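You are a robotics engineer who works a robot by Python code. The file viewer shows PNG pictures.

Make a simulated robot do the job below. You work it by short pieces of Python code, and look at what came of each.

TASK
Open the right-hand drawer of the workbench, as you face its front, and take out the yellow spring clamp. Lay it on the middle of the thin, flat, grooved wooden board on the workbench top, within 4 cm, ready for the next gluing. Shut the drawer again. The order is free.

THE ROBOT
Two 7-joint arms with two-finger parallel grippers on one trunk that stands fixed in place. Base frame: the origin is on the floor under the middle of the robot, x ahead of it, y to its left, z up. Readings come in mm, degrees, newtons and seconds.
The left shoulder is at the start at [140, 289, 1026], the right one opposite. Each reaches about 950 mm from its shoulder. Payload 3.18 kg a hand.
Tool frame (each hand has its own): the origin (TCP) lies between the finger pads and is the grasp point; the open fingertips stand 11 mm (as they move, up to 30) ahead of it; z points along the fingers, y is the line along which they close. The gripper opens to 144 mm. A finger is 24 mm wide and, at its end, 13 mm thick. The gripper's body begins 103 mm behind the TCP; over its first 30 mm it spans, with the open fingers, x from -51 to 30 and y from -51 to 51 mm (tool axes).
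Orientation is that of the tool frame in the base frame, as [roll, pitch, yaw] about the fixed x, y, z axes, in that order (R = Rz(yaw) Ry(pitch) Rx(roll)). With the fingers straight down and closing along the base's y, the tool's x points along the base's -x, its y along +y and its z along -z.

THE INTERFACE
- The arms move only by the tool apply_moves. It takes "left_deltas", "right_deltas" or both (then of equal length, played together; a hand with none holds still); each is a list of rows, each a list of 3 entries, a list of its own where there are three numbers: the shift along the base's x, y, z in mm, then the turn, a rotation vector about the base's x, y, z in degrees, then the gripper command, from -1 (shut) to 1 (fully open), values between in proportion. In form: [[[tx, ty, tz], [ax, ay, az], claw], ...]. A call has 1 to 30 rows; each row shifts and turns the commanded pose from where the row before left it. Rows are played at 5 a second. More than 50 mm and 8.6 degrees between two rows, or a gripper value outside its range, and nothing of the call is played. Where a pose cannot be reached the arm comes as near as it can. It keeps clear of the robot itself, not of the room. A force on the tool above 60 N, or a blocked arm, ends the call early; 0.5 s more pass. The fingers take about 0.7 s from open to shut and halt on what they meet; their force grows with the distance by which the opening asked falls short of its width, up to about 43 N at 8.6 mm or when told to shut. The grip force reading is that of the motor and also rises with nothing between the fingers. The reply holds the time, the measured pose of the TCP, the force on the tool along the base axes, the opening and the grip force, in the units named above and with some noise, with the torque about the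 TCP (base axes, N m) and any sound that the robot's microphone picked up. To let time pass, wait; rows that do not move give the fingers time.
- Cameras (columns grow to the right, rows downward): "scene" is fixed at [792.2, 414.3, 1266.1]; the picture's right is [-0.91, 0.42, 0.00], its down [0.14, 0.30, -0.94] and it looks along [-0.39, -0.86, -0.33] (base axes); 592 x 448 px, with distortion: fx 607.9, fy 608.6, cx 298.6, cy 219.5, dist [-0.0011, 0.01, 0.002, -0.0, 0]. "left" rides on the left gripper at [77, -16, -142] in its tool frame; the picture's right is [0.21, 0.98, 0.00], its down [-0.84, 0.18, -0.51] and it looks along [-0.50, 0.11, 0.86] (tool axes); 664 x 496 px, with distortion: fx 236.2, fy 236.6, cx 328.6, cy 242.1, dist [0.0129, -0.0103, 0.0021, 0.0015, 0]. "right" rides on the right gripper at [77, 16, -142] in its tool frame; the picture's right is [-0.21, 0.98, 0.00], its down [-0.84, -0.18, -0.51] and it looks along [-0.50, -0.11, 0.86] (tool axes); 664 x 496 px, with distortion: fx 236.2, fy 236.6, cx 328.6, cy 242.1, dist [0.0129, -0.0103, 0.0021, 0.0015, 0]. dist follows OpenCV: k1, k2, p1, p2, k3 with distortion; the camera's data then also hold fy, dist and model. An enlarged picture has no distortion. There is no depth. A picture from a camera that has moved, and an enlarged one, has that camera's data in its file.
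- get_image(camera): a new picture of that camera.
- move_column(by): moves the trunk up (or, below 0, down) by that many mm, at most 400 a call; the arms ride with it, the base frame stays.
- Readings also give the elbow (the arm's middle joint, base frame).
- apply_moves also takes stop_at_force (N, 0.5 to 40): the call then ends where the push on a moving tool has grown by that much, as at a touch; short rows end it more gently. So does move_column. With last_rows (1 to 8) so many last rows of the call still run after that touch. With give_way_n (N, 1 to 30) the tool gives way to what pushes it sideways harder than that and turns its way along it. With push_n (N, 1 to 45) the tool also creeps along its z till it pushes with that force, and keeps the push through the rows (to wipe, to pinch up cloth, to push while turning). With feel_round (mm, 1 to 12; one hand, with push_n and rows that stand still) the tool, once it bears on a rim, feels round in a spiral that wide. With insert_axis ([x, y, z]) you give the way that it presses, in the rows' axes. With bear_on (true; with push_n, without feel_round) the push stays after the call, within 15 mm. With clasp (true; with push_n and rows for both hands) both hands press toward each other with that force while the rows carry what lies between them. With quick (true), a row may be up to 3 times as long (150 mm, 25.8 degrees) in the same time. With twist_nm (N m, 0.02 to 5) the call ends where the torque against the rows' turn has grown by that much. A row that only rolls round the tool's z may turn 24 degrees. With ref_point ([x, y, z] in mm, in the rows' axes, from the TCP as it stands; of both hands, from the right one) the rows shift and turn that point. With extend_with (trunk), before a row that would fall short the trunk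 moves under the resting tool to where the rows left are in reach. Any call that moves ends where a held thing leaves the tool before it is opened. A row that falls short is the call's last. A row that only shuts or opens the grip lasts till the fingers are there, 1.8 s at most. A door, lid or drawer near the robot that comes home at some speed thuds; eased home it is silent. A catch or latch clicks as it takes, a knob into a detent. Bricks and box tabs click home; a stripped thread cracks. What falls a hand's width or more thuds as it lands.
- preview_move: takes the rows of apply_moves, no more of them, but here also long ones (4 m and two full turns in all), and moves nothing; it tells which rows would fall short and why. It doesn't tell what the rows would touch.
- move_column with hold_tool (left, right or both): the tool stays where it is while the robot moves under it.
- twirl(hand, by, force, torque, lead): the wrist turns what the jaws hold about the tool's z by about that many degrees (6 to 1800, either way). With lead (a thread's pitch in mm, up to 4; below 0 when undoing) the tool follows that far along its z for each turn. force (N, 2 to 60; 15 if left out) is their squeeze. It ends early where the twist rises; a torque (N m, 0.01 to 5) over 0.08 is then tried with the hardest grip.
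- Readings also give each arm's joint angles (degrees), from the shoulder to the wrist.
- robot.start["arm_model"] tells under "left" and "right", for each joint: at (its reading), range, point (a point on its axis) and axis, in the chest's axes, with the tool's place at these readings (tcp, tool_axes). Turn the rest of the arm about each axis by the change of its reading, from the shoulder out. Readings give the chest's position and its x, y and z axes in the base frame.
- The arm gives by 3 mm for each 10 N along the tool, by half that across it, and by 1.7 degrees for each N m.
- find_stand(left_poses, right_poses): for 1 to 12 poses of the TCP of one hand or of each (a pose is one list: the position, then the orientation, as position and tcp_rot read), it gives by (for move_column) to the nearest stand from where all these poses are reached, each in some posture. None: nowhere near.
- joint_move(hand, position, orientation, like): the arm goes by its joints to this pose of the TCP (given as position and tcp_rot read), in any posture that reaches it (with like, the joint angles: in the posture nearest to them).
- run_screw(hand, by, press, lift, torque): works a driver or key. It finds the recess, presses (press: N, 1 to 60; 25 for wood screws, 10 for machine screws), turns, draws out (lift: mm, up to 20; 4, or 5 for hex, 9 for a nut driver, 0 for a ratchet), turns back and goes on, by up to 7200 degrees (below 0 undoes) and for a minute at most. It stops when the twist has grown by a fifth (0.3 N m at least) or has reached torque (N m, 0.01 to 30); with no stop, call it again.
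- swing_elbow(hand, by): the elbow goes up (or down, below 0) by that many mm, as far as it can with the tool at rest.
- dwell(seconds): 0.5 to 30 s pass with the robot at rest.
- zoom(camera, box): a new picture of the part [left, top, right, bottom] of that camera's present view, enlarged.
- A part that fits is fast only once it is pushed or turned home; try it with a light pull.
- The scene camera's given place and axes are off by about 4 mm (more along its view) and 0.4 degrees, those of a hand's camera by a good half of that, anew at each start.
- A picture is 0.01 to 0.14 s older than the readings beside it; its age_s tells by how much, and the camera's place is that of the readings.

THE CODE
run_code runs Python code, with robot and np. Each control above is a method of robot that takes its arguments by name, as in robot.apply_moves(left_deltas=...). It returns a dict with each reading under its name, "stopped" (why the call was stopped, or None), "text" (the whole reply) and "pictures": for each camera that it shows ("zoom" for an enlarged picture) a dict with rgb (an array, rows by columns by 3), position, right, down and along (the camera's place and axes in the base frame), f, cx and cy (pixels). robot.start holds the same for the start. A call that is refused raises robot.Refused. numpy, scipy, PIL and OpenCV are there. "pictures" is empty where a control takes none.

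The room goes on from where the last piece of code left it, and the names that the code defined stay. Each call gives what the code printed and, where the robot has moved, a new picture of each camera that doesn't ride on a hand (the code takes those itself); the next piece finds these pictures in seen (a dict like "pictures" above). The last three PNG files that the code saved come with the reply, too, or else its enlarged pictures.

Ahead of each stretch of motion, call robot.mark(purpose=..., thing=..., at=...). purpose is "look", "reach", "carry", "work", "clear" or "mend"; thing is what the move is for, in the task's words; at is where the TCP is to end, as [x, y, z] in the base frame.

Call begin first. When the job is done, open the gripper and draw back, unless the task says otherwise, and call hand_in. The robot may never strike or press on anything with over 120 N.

Request:
begin()

```text
The code runs in /workdir/runs/start0.
time: 0.0
left_position: [419.3, -2.3, 1159.0]
left_tcp_rot: [-179.9, 0.0, -179.9]
left_contact_force: [-1.0, -0.5, 0.0]
left_torque: [0.01, 0.0, 0.02]
left_grip_width: 144.2
left_finger_force: 0.1
left_joint angles: [162.5, 8.8, -80.3, 85.6, -93.6, 134.8, -142.1]
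left_elbow: [384.0, 315.3, 1297.4]
right_position: [380.8, -524.3, 1172.9]
right_tcp_rot: [180.0, -0.1, -180.0]
right_contact_force: [0.6, -0.1, 0.4]
right_torque: [0.04, -0.02, 0.0]
right_grip_width: 143.5
right_finger_force: 0.1
right_joint angles: [46.8, 146.7, -6.2, 94.8, -81.5, 130.2, 130.3]
right_elbow: [59.5, -491.7, 1319.1]
trunk travel left (down, up): [-114.0, 255.0]
chest position: [122.1, -0.0, 1034.7]
chest axes: [[0.8997, 0.0, -0.4364], [0.0, 1.0, 0.0], [0.4364, 0.0, 0.8997]]
at 0 s; pictures: scene
```

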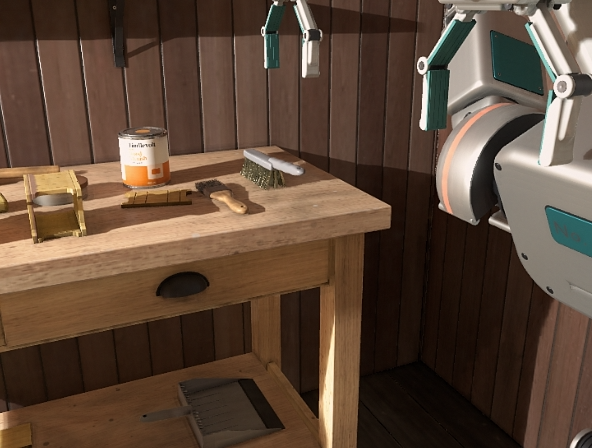

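```python
from PIL import Image
import cv2
print(robot.start.keys())
print(robot.start['arm_model'])
P={}
for c in ['scene','left','right']:
    r=robot.get_image(camera=c)
    p=r['pictures'][c]; P[c]=p
    print(c,{k:v for k,v in p.items() if k!='rgb'})
    Image.fromarray(p['rgb']).resize((p['rgb'].shape[1]*2,p['rgb'].shape[0]*2),Image.LANCZOS).save(f'{c}.png')
print(r['text'])
```

```text
dict_keys(['stopped', 'text', 'time', 'left_position', 'left_tcp_rot', 'left_contact_force', 'left_torque', 'left_grip_width', 'left_finger_force', 'left_joint angles', 'left_elbow', 'right_position', 'right_tcp_rot', 'right_contact_force', 'right_torque', 'right_grip_width', 'right_finger_force', 'right_joint angles', 'right_elbow', 'trunk travel left (down, up)', 'chest position', 'chest axes', 'pictures', 'arm_model'])
{'left': {'at': [162.46, 8.84, -80.35, 85.6, -93.56, 134.77, -142.15], 'range': [[-66.0, 170.0], [-23.0, 147.0], [-147.0, 147.0], [2.0, 144.0], [-164.0, 164.0], [-164.0, 164.0], [-172.0, 172.0]], 'point': [[20.0, 215.6, 0.0], [20.0, 288.6, 0.0], [52.5, 305.3, 102.9], [124.8, 314.0, 349.1], [124.6, 218.0, 406.6], [103.8, -1.2, 467.6], [127.8, -1.3, 418.1]], 'axis': [[0.0, -1.0, 0.0], [-0.9535, 0.0, 0.3014], [-0.2978, -0.1537, -0.9422], [0.9478, -0.1657, -0.2726], [0.0911, 0.9595, -0.2666], [0.2588, 0.6858, 0.6802], [-0.4367, 0.0018, 0.8996]], 'slides': [False, False, False, False, False, False, False], 'tcp': [213.4, -1.7, 241.8], 'tool_axes': [[-0.8996, -0.0021, -0.4367], [-0.0011, 1.0, -0.0026], [0.4367, -0.0018, -0.8996]]}, 'right': {'at': [46.78, 146.67, -6.21, 94.8, -81.46, 130.19, 130.28], 'range': [[-66.0, 170.0], [-23.0, 147.0], [-147.0, 147.0], [2.0, 144.0], [-164.0, 164.0], [-164.0, 164.0], [-172.0, 172.0]], 'point': [[20.0, -215.6, 0.0], [20.0, -288.6, 0.0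], [-46.5, -348.6, 62.5], [-179.0, -491.4, 229.6], [-113.0, -513.5, 317.4], [63.5, -523.6, 462.1], [87.5, -523.6, 412.6]], 'axis': [[0.0, -1.0, 0.0], [-0.6848, 0.0, -0.7287], [-0.6089, -0.5495, 0.5722], [-0.3239, 0.8306, 0.4529], [0.7725, -0.0442, 0.6335], [0.8124, 0.5601, -0.162], [0.4357, 0.0006, -0.9001]], 'slides': [False, False, False, False, False, False, False], 'tcp': [172.9, -523.5, 236.2], 'tool_axes': [[-0.9001, 0.0, -0.4357], [-0.0003, 1.0, 0.0006], [0.4357, 0.0006, -0.9001]]}}
scene {'position': array([ 792.2,  414.3, 1266.1]), 'right': array([-0.9085,  0.4179,  0.    ]), 'down': array([ 0.1374,  0.2987, -0.9444]), 'along': array([-0.3946, -0.858 , -0.3288]), 'f': 607.9, 'cx': 298.6, 'cy': 219.5, 'fy': 608.6, 'dist': array([-0.0011,  0.01  ,  0.002 , -0.    ,  0.    ]), 'model': 'radial', 'age_s': 0.064}
left {'position': array([ 342.2,  -16.9, 1301.9]), 'right': array([-2.094e-01,  9.778e-01, -7.000e-04]), 'down': array([0.8422, 0.1808, 0.5078]), 'along': array([ 0.4968,  0.1058, -0.8614]), 'f': 236.2, 'cx': 328.6, 'cy': 242.1, 'fy': 236.6, 'dist': array([ 0.0129, -0.0103,  0.0021,  0.0015,  0.    ]), 'model': 'radial', 'age_s': 0.034}
right {'position': array([ 302. , -509.2, 1314.4]), 'right': array([0.208 , 0.9781, 0.    ]), 'down': array([ 0.8433, -0.1794,  0.5066]), 'along': array([ 0.4955, -0.1054, -0.8621]), 'f': 236.2, 'cx': 328.6, 'cy': 242.1, 'fy': 236.6, 'dist': array([ 0.0129, -0.0103,  0.0021,  0.0015,  0.    ]), 'model': 'radial', 'age_s': 0.043}
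taken
at 0 s; pictures: scene.png, left.png, right.png
```

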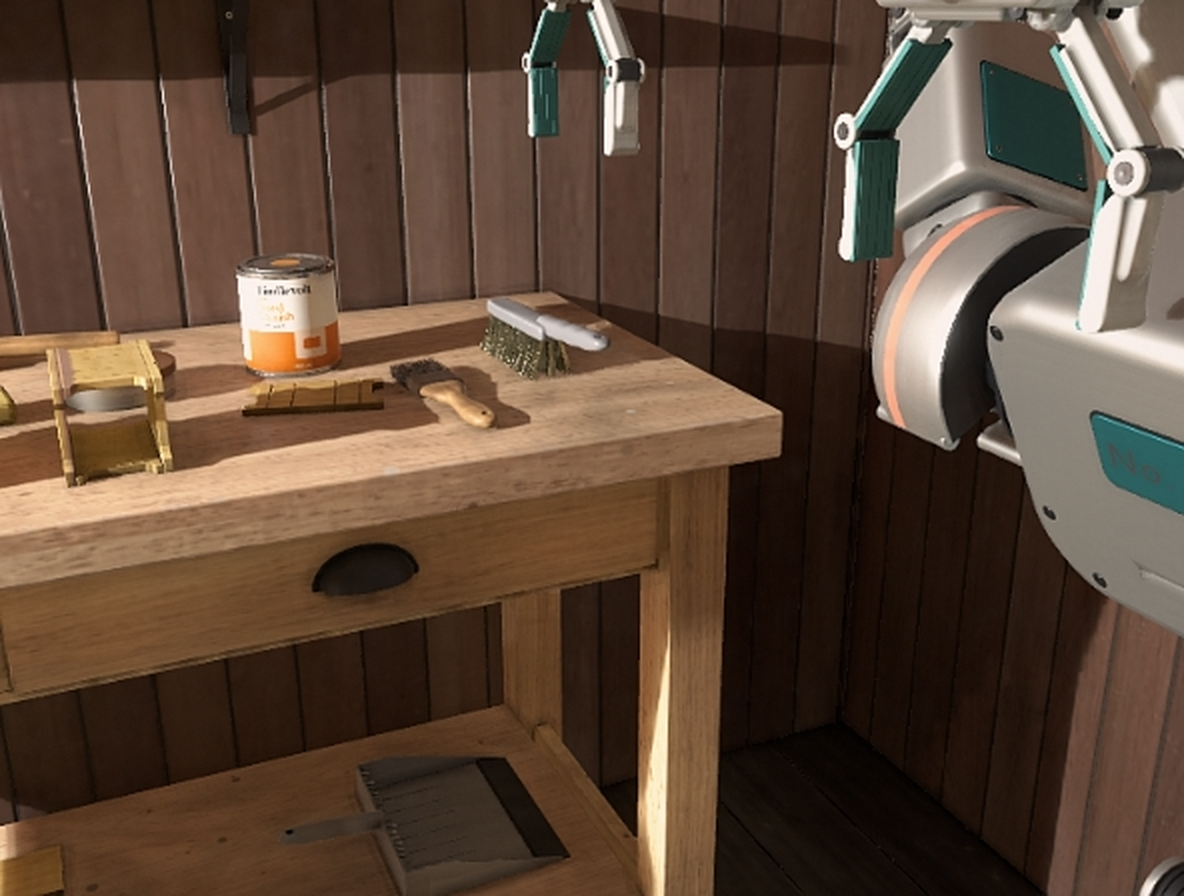

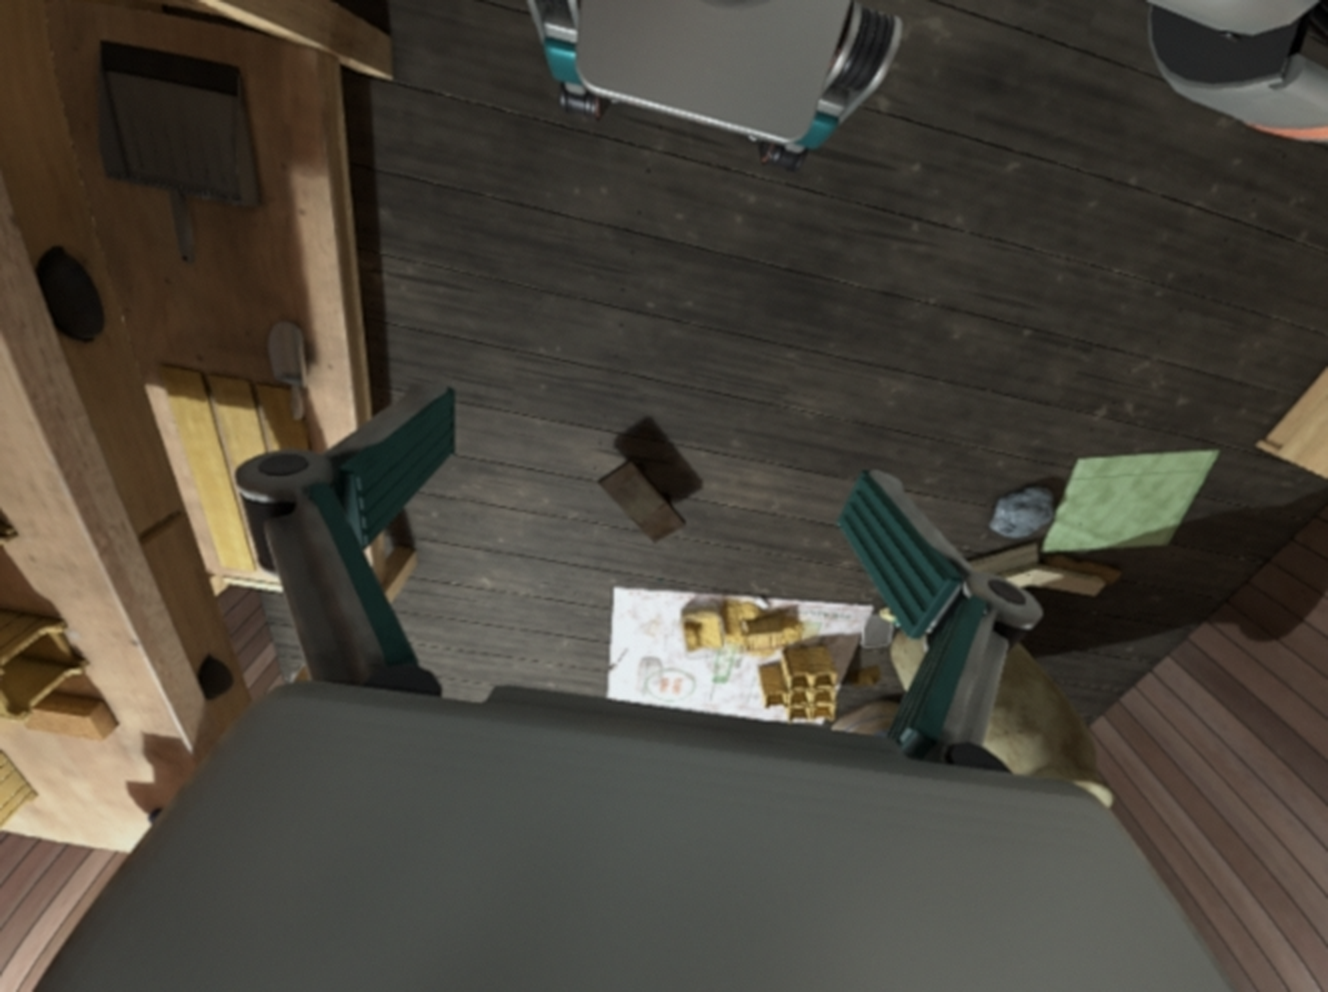

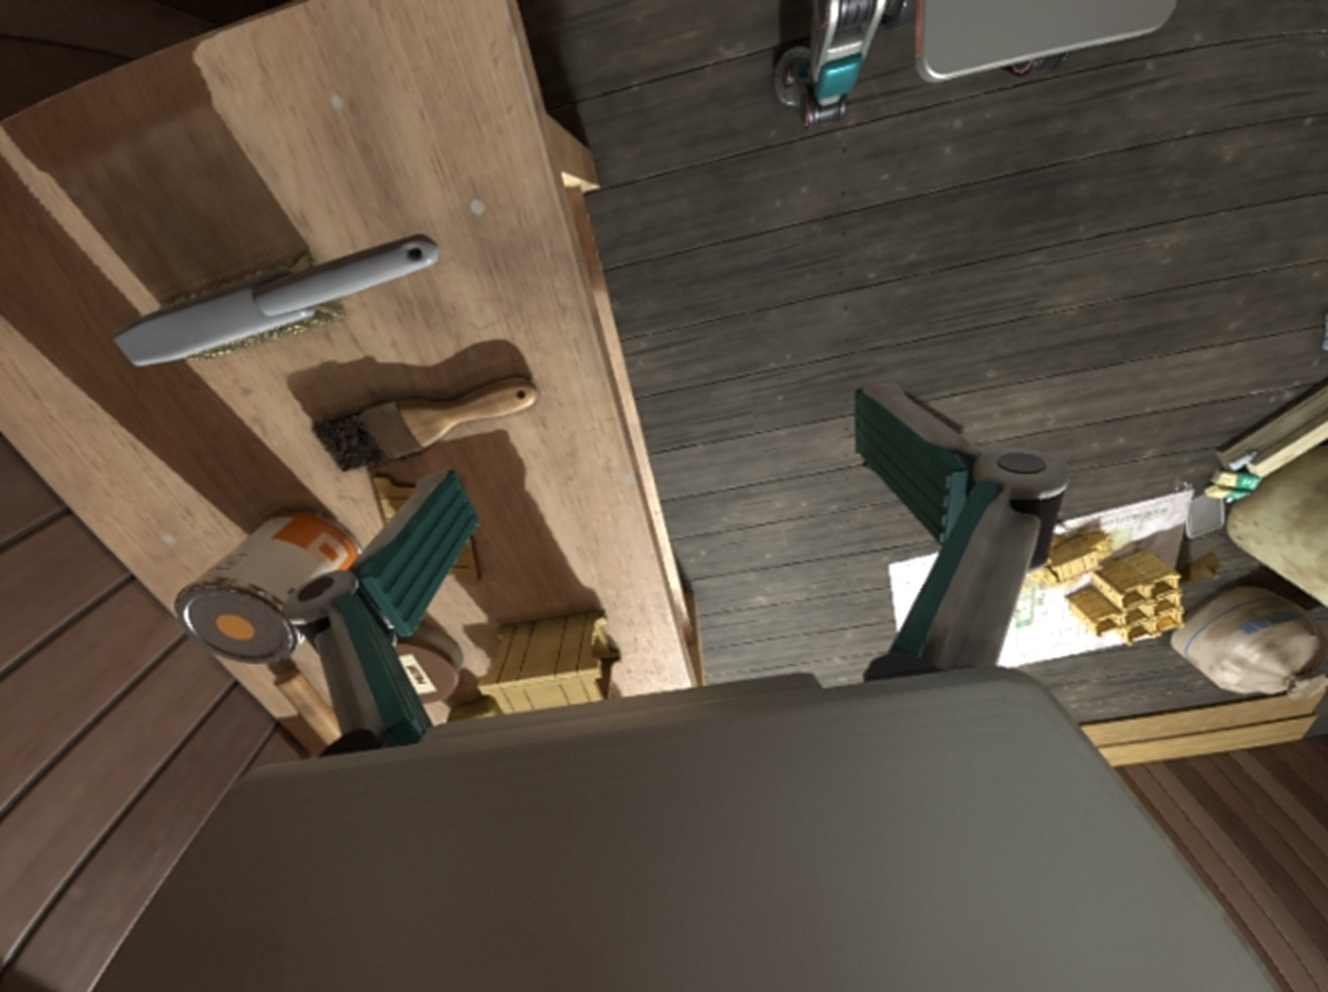

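```python
def zoom(c,box,name):
    r=robot.zoom(camera=c,box=box); p=r['pictures']['zoom']
    Image.fromarray(p['rgb']).save(name+'.png'); 
    print(name,p['rgb'].shape,{k:v for k,v in p.items() if k!='rgb'})
    return p
Z1=zoom('scene',[130,245,240,325],'z1')
Z2=zoom('scene',[100,150,260,250],'z2')
Z3=zoom('left',[0,100,100,200],'z3')
```

```text
z1 (450, 592, 3) {'position': array([ 792.2,  414.3, 1266.1]), 'right': array([-0.9085,  0.4179,  0.    ]), 'down': array([ 0.1374,  0.2987, -0.9444]), 'along': array([-0.3946, -0.858 , -0.3288]), 'f': 3272.8, 'cx': 907.4, 'cy': -126.6, 'age_s': 0.064}
z2 (450, 592, 3) {'position': array([ 792.2,  414.3, 1266.1]), 'right': array([-0.9085,  0.4179,  0.    ]), 'down': array([ 0.1374,  0.2987, -0.9444]), 'along': array([-0.3946, -0.858 , -0.3288]), 'f': 2248.0, 'cx': 734.8, 'cy': 297.4, 'age_s': 0.064}
z3 (498, 664, 3) {'position': array([ 342.2,  -16.9, 1301.9]), 'right': array([-2.094e-01,  9.778e-01, -7.000e-04]), 'down': array([0.8422, 0.1808, 0.5078]), 'along': array([ 0.4968,  0.1058, -0.8614]), 'f': 1106.0, 'cx': 1671.6, 'cy': 697.3, 'age_s': 0.034}
at 0 s; pictures: z1.png, z2.png, z3.png
```

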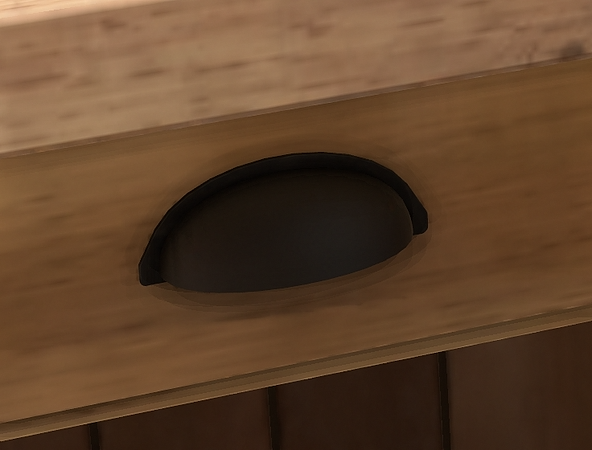

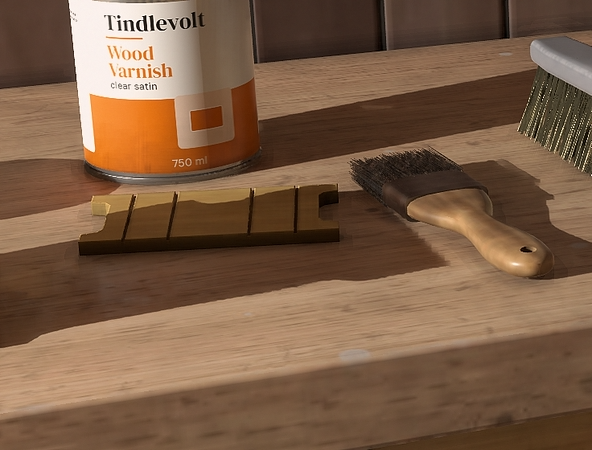

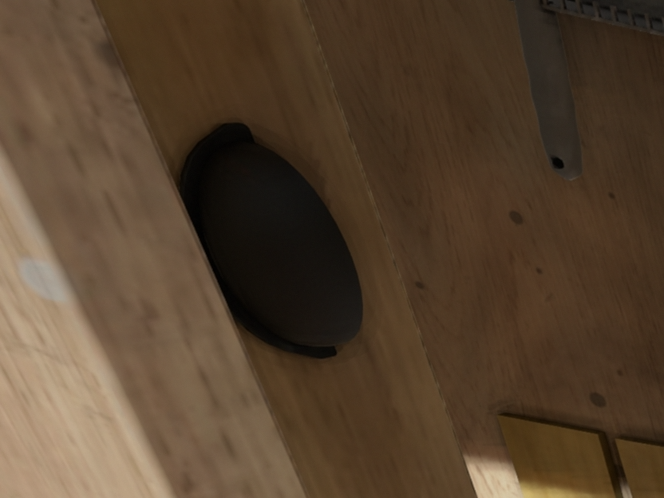

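```python
from scipy.spatial.transform import Rotation as Rot
def ray(p,u,v):
    if 'dist' in p:
        K=np.array([[p['f'],0,p['cx']],[0,p['fy'],p['cy']],[0,0,1]])
        xy=cv2.undistortPoints(np.array([[[u,v]]],float),K,np.array(p['dist'],float))[0,0]
    else:
        xy=[(u-p['cx'])/p['f'],(v-p['cy'])/p['f']]
    d=xy[0]*np.array(p['right'])+xy[1]*np.array(p['down'])+np.array(p['along'])
    return np.array(p['position'],float),d/np.linalg.norm(d)
def tri(*obs):
    A=np.zeros((3,3));b=np.zeros(3);rs=[]
    for p,u,v in obs:
        o,d=ray(p,u,v);M=np.eye(3)-np.outer(d,d);A+=M;b+=M@o;rs.append((o,M))
    X=np.linalg.solve(A,b)
    return X.round(1),[round(float(np.linalg.norm(M@(X-o))),1) for o,M in rs]
def onp(p,u,v,ax,val):
    o,d=ray(p,u,v);return (o+d*(val-o[ax])/d[ax]).round(1)
def proj(p,X):
    X=np.atleast_2d(np.array(X,float))-p['position']
    c=np.stack([X@p['right'],X@p['down'],X@p['along']],1)
    if 'dist' in p:
        K=np.array([[p['f'],0,p['cx']],[0,p['fy'],p['cy']],[0,0,1]])
        return cv2.projectPoints(c,np.zeros(3),np.zeros(3),K,np.array(p['dist'],float))[0][:,0]
    return np.stack([p['cx']+p['f']*c[:,0]/c[:,2],p['cy']+p['f']*c[:,1]/c[:,2]],1)
print('handle end -x',tri((Z1,428,231),(Z3,243,124)))
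print('handle end +x',tri((Z1,141,284),(Z3,335,356)))
print('spot',tri((Z2,354,356),(Z3,46,279)), tri((Z2,354,356),(P['right'],315,239.5)))
Z4=zoom('right',[140,170,300,300],'z4')
Z5=zoom('scene',[300,170,410,310],'z5')
Z6=zoom('right',[200,0,360,130],'z6')
```

```text
handle end -x (array([ 502.9, -622.6,  759.5]), [1.5, 1.5])
handle end +x (array([ 605.2, -623.1,  759.1]), [1.8, 1.8])
spot (array([ 536.5, -574.5,  884.8]), [2.0, 2.0]) (array([ 535.9, -587.7,  882.8]), [1.9, 1.9])
z4 (498, 664, 3) {'position': array([ 302. , -509.2, 1314.4]), 'right': array([0.208 , 0.9781, 0.    ]), 'down': array([ 0.8433, -0.1794,  0.5066]), 'along': array([ 0.4955, -0.1054, -0.8621]), 'f': 905.2, 'cx': 748.4, 'cy': 277.0, 'age_s': 0.043}
z5 (450, 592, 3) {'position': array([ 792.2,  414.3, 1266.1]), 'right': array([-0.9085,  0.4179,  0.    ]), 'down': array([ 0.1374,  0.2987, -0.9444]), 'along': array([-0.3946, -0.858 , -0.3288]), 'f': 1958.7, 'cx': 114.1, 'cy': 159.3, 'age_s': 0.064}
z6 (498, 664, 3) {'position': array([ 302. , -509.2, 1314.4]), 'right': array([0.208 , 0.9781, 0.    ]), 'down': array([ 0.8433, -0.1794,  0.5066]), 'along': array([ 0.4955, -0.1054, -0.8621]), 'f': 889.1, 'cx': 518.0, 'cy': 919.3, 'age_s': 0.043}
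at 0 s; pictures: z4.png, z5.png, z6.png
```

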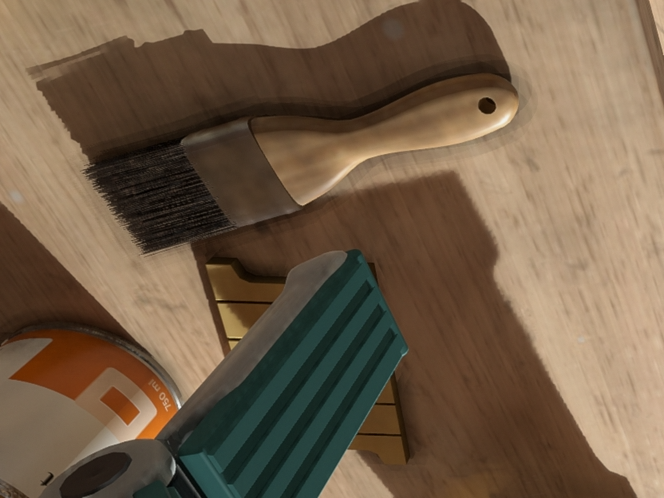

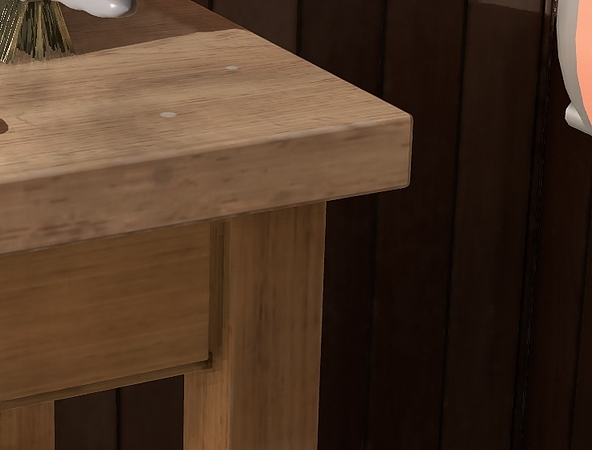

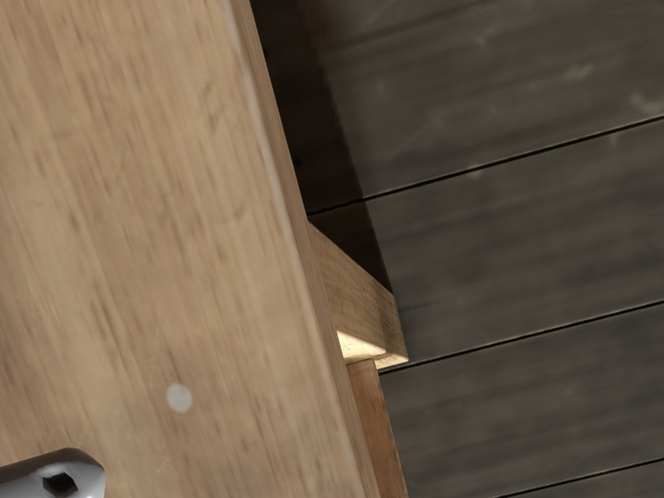

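```python
print('spot1',tri((Z5,168,115),(Z6,179,398)))
print('spot2',tri((Z5,232,68),(P['right'],168.5,50.7)))
print('brush hole',tri((Z2,527,249),(Z4,487,105)))
print('board far -x',tri((Z2,337,184),(Z4,207,262)))
print('board near +x',tri((Z2,79,241),(Z4,405,463)))
print('board near -x',tri((Z2,339,229),(Z4,372,264)))
for z in (870,875,880):
  print(z,'board',[onp(Z2,u,v,2,z+7) for u,v in [(337,184),(339,229),(79,241),(92,197)]])
  print('edge',onp(Z5,411,116,2,z),onp(Z5,0,185,2,z),onp(Z2,0,420,2,z),onp(Z2,590,327,2,z),onp(Z6,230,0,2,z),onp(Z6,360,490,2,z),onp(Z3,0,155,2,z),onp(Z3,165,495,2,z))
```

```text
spot1 (array([ 270.3, -646. ,  884.9]), [3.1, 3.1])
spot2 (array([ 186.8, -718.2,  885.8]), [3.6, 3.6])
brush hole (array([ 419.9, -661.7,  899.3]), [1.4, 1.4])
board far -x (array([ 473.8, -840.6,  894. ]), [0.7, 0.7])
board near +x (array([ 629.6, -794.4,  892.9]), [0.3, 0.3])
board near -x (array([ 494.8, -756.6,  892.5]), [0.2, 0.2])
870 board [array([ 459. , -896.3,  877. ]), array([ 482.5, -805.5,  877. ]), array([ 622.6, -844.9,  877. ]), array([ 600.8, -930.8,  877. ])]
edge [ 103.5 -616.4  870. ] [ 397.6 -605.5  870. ] [ 698.3 -604.6  870. ] [ 404.2 -608.3  870. ] [ 159.7 -585.1  870. ] [ 322.6 -586.5  870. ] [ 498.1 -585.6  870. ] [ 626.7 -587.4  870. ]
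875 board [array([ 463.3, -879.4,  882. ]), array([ 486.5, -789.8,  882. ]), array([ 624.7, -828.8,  882. ]), array([ 603.3, -913.5,  882. ])]
edge [ 112.2 -603.4  875. ] [ 402.6 -592.6  875. ] [ 699.5 -591.8  875. ] [ 409.1 -595.4  875. ] [ 161.3 -584.3  875. ] [ 322.4 -585.7  875. ] [ 496.3 -579.   875. ] [ 623.4 -580.8  875. ]
880 board [array([ 467.6, -862.6,  887. ]), array([ 490.5, -774.1,  887. ]), array([ 626.9, -812.6,  887. ]), array([ 605.8, -896.2,  887. ])]
edge [ 120.9 -590.4  880. ] [ 407.6 -579.7  880. ] [ 700.7 -578.9  880. ] [ 414.  -582.5  880. ] [ 162.9 -583.4  880. ] [ 322.2 -584.8  880. ] [ 494.5 -572.4  880. ] [ 620.1 -574.2  880. ]
at 0 s; pictures: none, as the robot has not moved
```

```python
Z7=zoom('scene',[400,0,592,180],'z7')
Z8=zoom('left',[0,280,130,440],'z8')
Z9=zoom('scene',[0,150,130,260],'z9')
```

```text
z7 (450, 592, 3) {'position': array([ 792.2,  414.3, 1266.1]), 'right': array([-0.9085,  0.4179,  0.    ]), 'down': array([ 0.1374,  0.2987, -0.9444]), 'along': array([-0.3946, -0.858 , -0.3288]), 'f': 1518.6, 'cx': -163.6, 'cy': 549.1, 'age_s': 0.064}
z8 (498, 664, 3) {'position': array([ 342.2,  -16.9, 1301.9]), 'right': array([-2.094e-01,  9.778e-01, -7.000e-04]), 'down': array([0.8422, 0.1808, 0.5078]), 'along': array([ 0.4968,  0.1058, -0.8614]), 'f': 694.0, 'cx': 1100.7, 'cy': -109.7, 'age_s': 0.034}
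z9 (450, 592, 3) {'position': array([ 792.2,  414.3, 1266.1]), 'right': array([-0.9085,  0.4179,  0.    ]), 'down': array([ 0.1374,  0.2987, -0.9444]), 'along': array([-0.3946, -0.858 , -0.3288]), 'f': 2486.5, 'cx': 1236.9, 'cy': 285.3, 'age_s': 0.064}
at 0 s; pictures: z7.png, z8.png, z9.png
```

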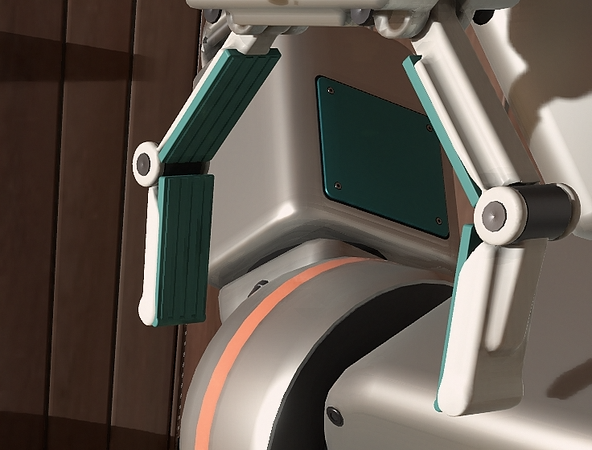

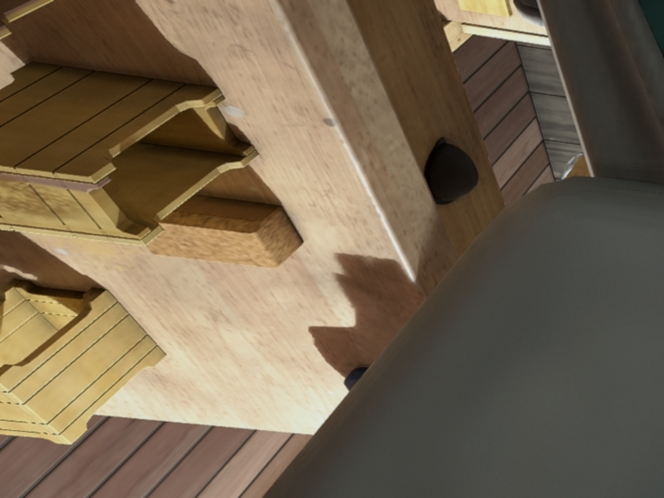

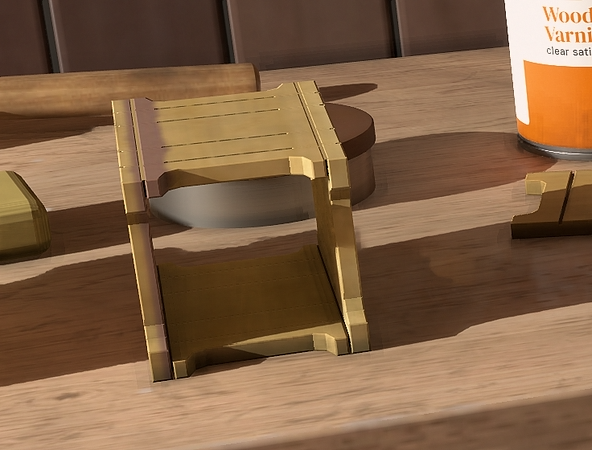

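```python
def gam(p,g=0.5,s=2):
    a=(255*(p['rgb']/255.)**g).astype(np.uint8)
    return cv2.resize(a,None,fx=s,fy=s,interpolation=cv2.INTER_CUBIC)
def draw(p,pts,name,g=0.5,s=2,col=(0,255,0)):
    a=gam(p,g,s).copy()
    for q in proj(p,pts):
        cv2.circle(a,(int(round((q[0]+.5)*s-.5)),int(round((q[1]+.5)*s-.5))),2,col,-1)
    Image.fromarray(a).save(name+'.png')
# flange arc on plane
for y in (-623,-625):
  print([onp(Z1,u,v,1,y) for u,v in [(140,272),(170,208),(230,168),(310,153),(380,165),(427,215)]])
print('drawer bottom',onp(Z1,0,424,1,-625),onp(Z1,590,306,1,-625),'rail',onp(Z1,0,440,1,-625),onp(Z1,590,321,1,-625))
print('top underside',onp(Z1,0,155,1,-578),onp(Z1,590,56,1,-578))
print('drawer right',onp(Z5,209,360,1,-625),onp(Z5,210,225,1,-625), 'left',onp(P['scene'],4,345,1,-625))
print('left cam rail',onp(Z3,300,0,1,-625),onp(Z3,475,495,1,-625))
# rim
print('rim scene',[onp(Z1,u,v,2,759) for u,v in [(163,281),(190,291),(240,292),(300,285),(360,268),(400,250),(412,235)]])
print('rim left',[onp(Z3,u,v,2,759) for u,v in [(253,141),(290,163),(330,210),(355,260),(363,305),(355,335),(335,346)]])
Image.fromarray(gam(Z1)).save('a.png');Image.fromarray(gam(Z3)).save('b.png')
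```

```text
[array([ 606.3, -623. ,  765.5]), array([ 594.3, -623. ,  787.4]), array([ 572.7, -623. ,  798.3]), array([ 544.5, -623. ,  798.7]), array([ 519.9, -623. ,  789.5]), array([ 503.8, -623. ,  767. ])]
[array([ 605.9, -625. ,  764.5]), array([ 593.9, -625. ,  786.4]), array([ 572.3, -625. ,  797.4]), array([ 544. , -625. ,  797.8]), array([ 519.3, -625. ,  788.6]), array([ 503.3, -625. ,  766. ])]
drawer bottom [ 657.6 -625.   717.3] [ 443.4 -625.   717.3] rail [ 658.2 -625.   711.3] [ 443.6 -625.   711.2]
top underside [ 655.2 -578.   837. ] [ 456.  -578.   836.8]
drawer right [ 245.6 -625.   718.1] [ 246.5 -625.   813.4] left [ 868.5 -625.   722.2]
left cam rail [ 454.5 -625.   713.8] [ 693.6 -625.   713.3]
rim scene [array([ 598.1, -626. ,  759. ]), array([ 591.4, -614.4,  759. ]), array([ 575.9, -606.5,  759. ]), array([ 555.7, -603.1,  759. ]), array([ 533.2, -607.4,  759. ]), array([ 516.4, -615.5,  759. ]), array([ 509. , -625.6,  759. ])]
rim left [array([ 508.5, -619.8,  759. ]), array([ 514.8, -607.5,  759. ]), array([ 532.3, -597.7,  759. ]), array([ 553.5, -594.8,  759. ]), array([ 574.8, -598.7,  759. ]), array([ 590.8, -607.6,  759. ]), array([ 598.5, -619. ,  759. ])]
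at 0 s; pictures: a.png, b.png
```

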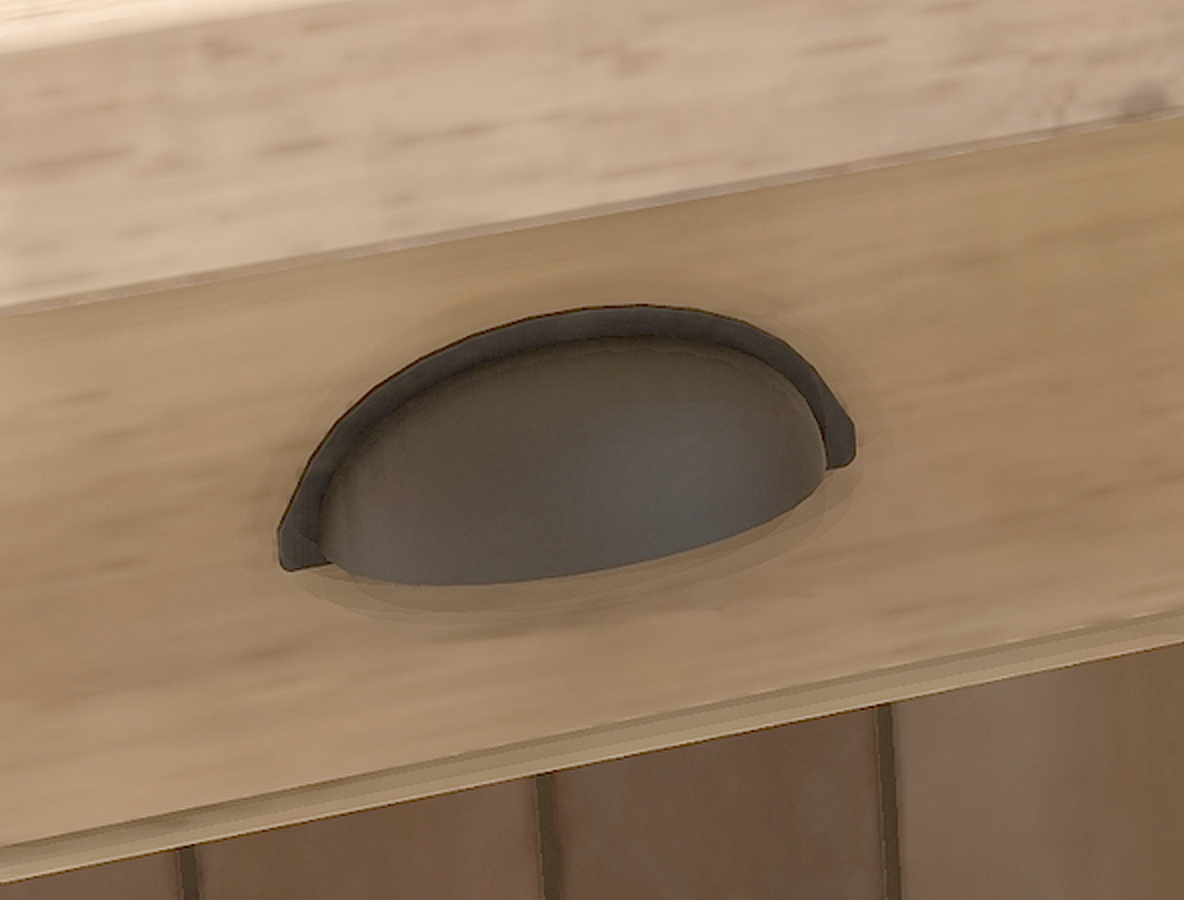

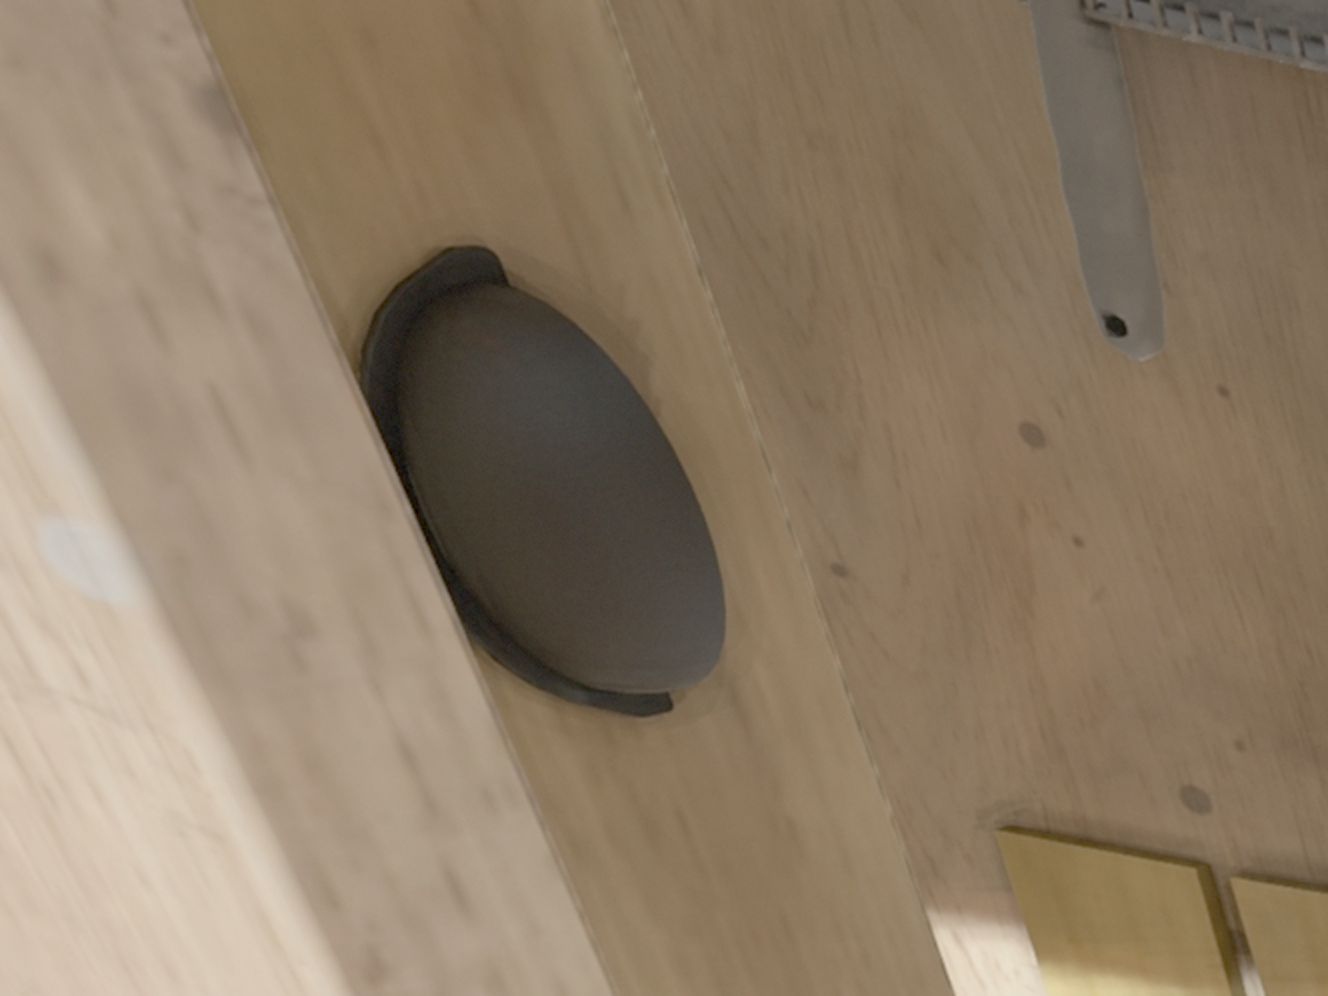

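```python
AM=robot.start['arm_model']['right']
S=robot.start
def fk(q,st=None):
    st=st or S
    Rc=np.array(st['chest axes']).T; pc=np.array(st['chest position'])
    R=np.eye(3);t=np.zeros(3);pts=[]
    for i in range(7):
        a=np.array(AM['axis'][i]);a=a/np.linalg.norm(a);p=np.array(AM['point'][i])
        pts.append(R@p+t)
        Ri=Rot.from_rotvec(a*np.radians(q[i]-AM['at'][i])).as_matrix()
        t=R@(p-Ri@p)+t;R=R@Ri
    tcp=R@np.array(AM['tcp'])+t
    Rt=R@np.array(AM['tool_axes']).T
    return Rc@tcp+pc,Rc@Rt,np.array(pts)@Rc.T+pc
print(fk(AM['at']))
from scipy.optimize import least_squares
lo,hi=np.array(AM['range']).T
def iks(pos,Rm,n=40,st=None,seed=0):
    rng=np.random.default_rng(seed);out=[]
    def res(q):
        p,R,_=fk(q,st);return np.r_[p-pos,200*Rot.from_matrix(R@Rm.T).as_rotvec()]
    for k in range(n):
        s=least_squares(res,rng.uniform(lo+5,hi-5),bounds=(lo+2,hi-2),max_nfev=60)
        if s.cost<0.5: out.append((s.x,fk(s.x,st)[2]))
    out.sort(key=lambda o:o[1][3][2])
    return out
def frame(z,x):
    z=np.array(z,float);z/=np.linalg.norm(z);x=np.array(x,float);x-=z*(x@z);x/=np.linalg.norm(x)
    return np.stack([x,np.cross(z,x),z],1)
def up(t,sx): 
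    t=np.radians(t);return frame([0,-np.cos(t),np.sin(t)],[sx,0,0])
for name,pos,Rm in [('B+',[554,-590,755],up(48,1)),('B+ open',[554,-340,755],up(48,1)),('A',[554,-600,762],frame([0,-1,0],[0,0,1])),('A open',[554,-350,762],frame([0,-1,0],[0,0,1]))]:
    print(name)
    for q,pts in iks(np.array(pos),Rm,24): print('  ',q.round(0),pts[3].round(0))
```

```text
(array([ 380.73581, -523.5    , 1171.75558]), array([[-9.9995945e-01, -8.0700000e-06, -8.0435000e-04],
       [ 0.0000000e+00,  1.0000000e+00,  6.0000000e-04],
       [ 8.0435000e-04,  6.7074000e-04, -9.9995945e-01]]), array([[ 140.094  , -215.6    , 1025.972  ],
       [ 140.094  , -288.6    , 1025.972  ],
       [ 107.53895, -348.6    , 1111.22385],
       [  61.25114, -491.4    , 1319.38672],
       [ 158.94726, -513.5    , 1369.57798],
       [ 380.89139, -523.6    , 1422.73997],
       [ 380.88239, -523.6    , 1367.73122]]))
B+
   [  39.    3.   19.   62. -108. -107. -123.] [ 253. -319.  680.]
   [ 40.   2.  21.  62.   2. 106.  -9.] [ 254. -314.  680.]
   [  42.   -3.   31.   62. -123. -102. -119.] [ 268. -286.  684.]
   [ 44.  33. -38.  62.  18. 160. -62.] [ 263. -469.  733.]
   [ 44.  33. -38.  62.  17. 161. -63.] [ 263. -470.  734.]
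   [  86.  -12.  128.   62.  162. -124.  -61.] [ 445. -240.  830.]
   [  93.   -5.  145.   62.  158. -141.  -46.] [ 465. -276.  859.]
B+ open
   [  38.   -3.  -17.   64.  -78. -145. -126.] [ 248. -263.  678.]
   [ 37.  -7.  -9.  64. -14. 138. -52.] [ 242. -240.  679.]
   [ 41.   4. -29.  64. -16. 159. -78.] [ 262. -298.  682.]
   [ 41.   4. -30.  64. -17. 161. -81.] [ 263. -301.  682.]
   [  37.  -15.    4.   64. -106. -130. -125.] [ 239. -198.  686.]
   [  38.  -21.   14.   64. -117. -126. -122.] [ 242. -168.  697.]
   [ 38. -21.  15.  64. -25. 126. -30.] [ 242. -167.  697.]
   [ 38. -21.  15.  64. -26. 126. -30.] [ 242. -166.  697.]
   [  38.  -21.   15.   64. -117. -126. -121.] [ 242. -166.  697.]
A
   [  35.    8.    2.  101.  -47. -108.  -75.] [ 228. -340.  675.]
   [  35.   18.   -7.  101.  -30. -124.  -65.] [ 228. -397.  689.]
   [ 42. -18.  28. 101. -85. -71. -89.] [ 263. -191.  696.]
   [ 42. -19.  29. 101. -86. -70. -89.] [ 265. -186.  699.]
   [ 43. -20.  31. 101. -89. -67. -89.] [ 270. -176.  704.]
   [ 43. -20.  31. 101. -89. -67. -89.] [ 270. -176.  704.]
   [ 39.  31. -20. 101.  58. 149.  17.] [ 240. -466.  723.]
   [ 41.  35. -25. 101.  54. 159.  11.] [ 246. -485.  737.]
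   [ 41.  35. -26. 101.  53. 161.  10.] [ 247. -487.  738.]
   [  41.   35.  -26.  101.   15. -161.  -28.] [ 247. -487.  738.]
   [ -54.  145.   26.  101.  128. -162.   56.] [ 445. -488. 1049.]
   [ -54.  145.   26.  101.  127. -161.   55.] [ 445. -488. 1050.]
A open
   [  40.   -7.  -23.   93.  -38. -148.  -50.] [ 255. -234.  684.]
   [ 41.  -3. -27.  93.  15. 159.  -1.] [ 264. -253.  684.]
   [ 42.  -3. -28.  93.  14. 161.  -2.] [ 265. -255.  684.]
   [ 37. -14. -16.  93.  26. 131.  24.] [ 237. -190.  688.]
   [  37.  -15.  -15.   93.  -60. -130.  -61.] [ 236. -184.  689.]
at 0 s; pictures: none, as the robot has not moved
```

```python
def rpy(Rm): return Rot.from_matrix(Rm).as_euler('xyz',degrees=True).round(2).tolist()
def dn(t):
    t=np.radians(t);return frame([0,-np.cos(t),-np.sin(t)],[0,-np.sin(t),np.cos(t)])
def pose(p,Rm): return list(map(float,p))+rpy(Rm)
for t in (0,15,30):
    for yo in (-350,-300):
        r=robot.find_stand(right_poses=[pose([554,-600,762],dn(t)),pose([554,yo,762],dn(t))]);print(t,yo,r['text'])
for t in (90,75,60):
    r=robot.find_stand(right_poses=[pose([552,-817,920],dn(t))]);print('board',t,r['text'])
    r=robot.find_stand(right_poses=[pose([554,-480,750],dn(t))]);print('pick',t,r['text'])
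def cur(r,h='right'):
    return np.array(r[h+'_position'],float),Rot.from_euler('xyz',r[h+'_tcp_rot'],degrees=True).as_matrix()
def long_rows(p0,R0,wps):
    rows=[]
    for p,Rm,g in wps:
        rows.append([(np.array(p)-p0).tolist(),np.degrees(Rot.from_matrix(Rm@R0.T).as_rotvec()).tolist(),g]);p0=np.array(p,float);R0=Rm
    return rows
p0,R0=cur(S)
for t in (0,15,30):
    r=robot.preview_move(right_deltas=long_rows(p0,R0,[([500,-480,950],dn(60),1),([554,-520,780],dn(t),.5),([554,-600,762],dn(t),.5),([554,-450,762],dn(t),.5),([554,-330,762],dn(t),.5)]))
    print(t,r)
```

```text
code8:8: UserWarning: Gimbal lock detected. Setting third angle to zero since it is not possible to uniquely determine all angles.
  r=robot.find_stand(right_poses=[pose([554,-600,762],dn(t)),pose([554,yo,762],dn(t))]);print(t,yo,r['text'])
0 -350 by: 0.0
0 -300 by: None
15 -350 by: 0.0
15 -300 by: 0.0
30 -350 by: 0.0
30 -300 by: 0.0
board 90 by: None
pick 90 by: 0.0
board 75 by: 0.0
pick 75 by: 0.0
board 60 by: -100.0
pick 60 by: 0.0
0 {'stopped': None, 'text': 'right hand would fall short: row 2, 3, 4, 5 (row 2: joint 2, 5 at its end (1 is at the shoulder); short by 56.0 mm and 18.0 degrees; another posture of the arm reaches the last pose; with extend_with the robot looks for a place from which the rows are in reach)', 'right hand would fall short': 'row 2, 3, 4, 5 (row 2: joint 2, 5 at its end (1 is at the shoulder); short by 56.0 mm and 18.0 degrees; another posture of the arm reaches the last pose; with extend_with the robot looks for a place from which the rows are in reach)', 'pictures': {}}
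15 {'stopped': None, 'text': 'right hand would fall short: row 2, 4, 5 (row 2: joint 2, 5 at its end (1 is at the shoulder); short by 15.0 mm and 4.0 degrees; another posture of the arm reaches the last pose; with extend_with the robot looks for a place from which the rows are in reach)', 'right hand would fall short': 'row 2, 4, 5 (row 2: joint 2, 5 at its end (1 is at the shoulder); short by 15.0 mm and 4.0 degrees; another posture of the arm reaches the last pose; with extend_with the robot looks for a place from which the rows are in reach)', 'pictures': {}}
30 {'stopped': None, 'text': 'right hand would fall short: row 5 (row 5: joint 2, 5 at its end (1 is at the shoulder); short by 102.0 mm and 1.0 degrees; another posture of the arm reaches the last pose; with extend_with the robot looks for a place from which the rows are in reach)', 'right hand would fall short': 'row 5 (row 5: joint 2, 5 at its end (1 is at the shoulder); short by 102.0 mm and 1.0 degrees; another posture of the arm reaches the last pose; with extend_with the robot looks for a place from which the rows are in reach)', 'pictures': {}}
at 0 s; pictures: scene
```

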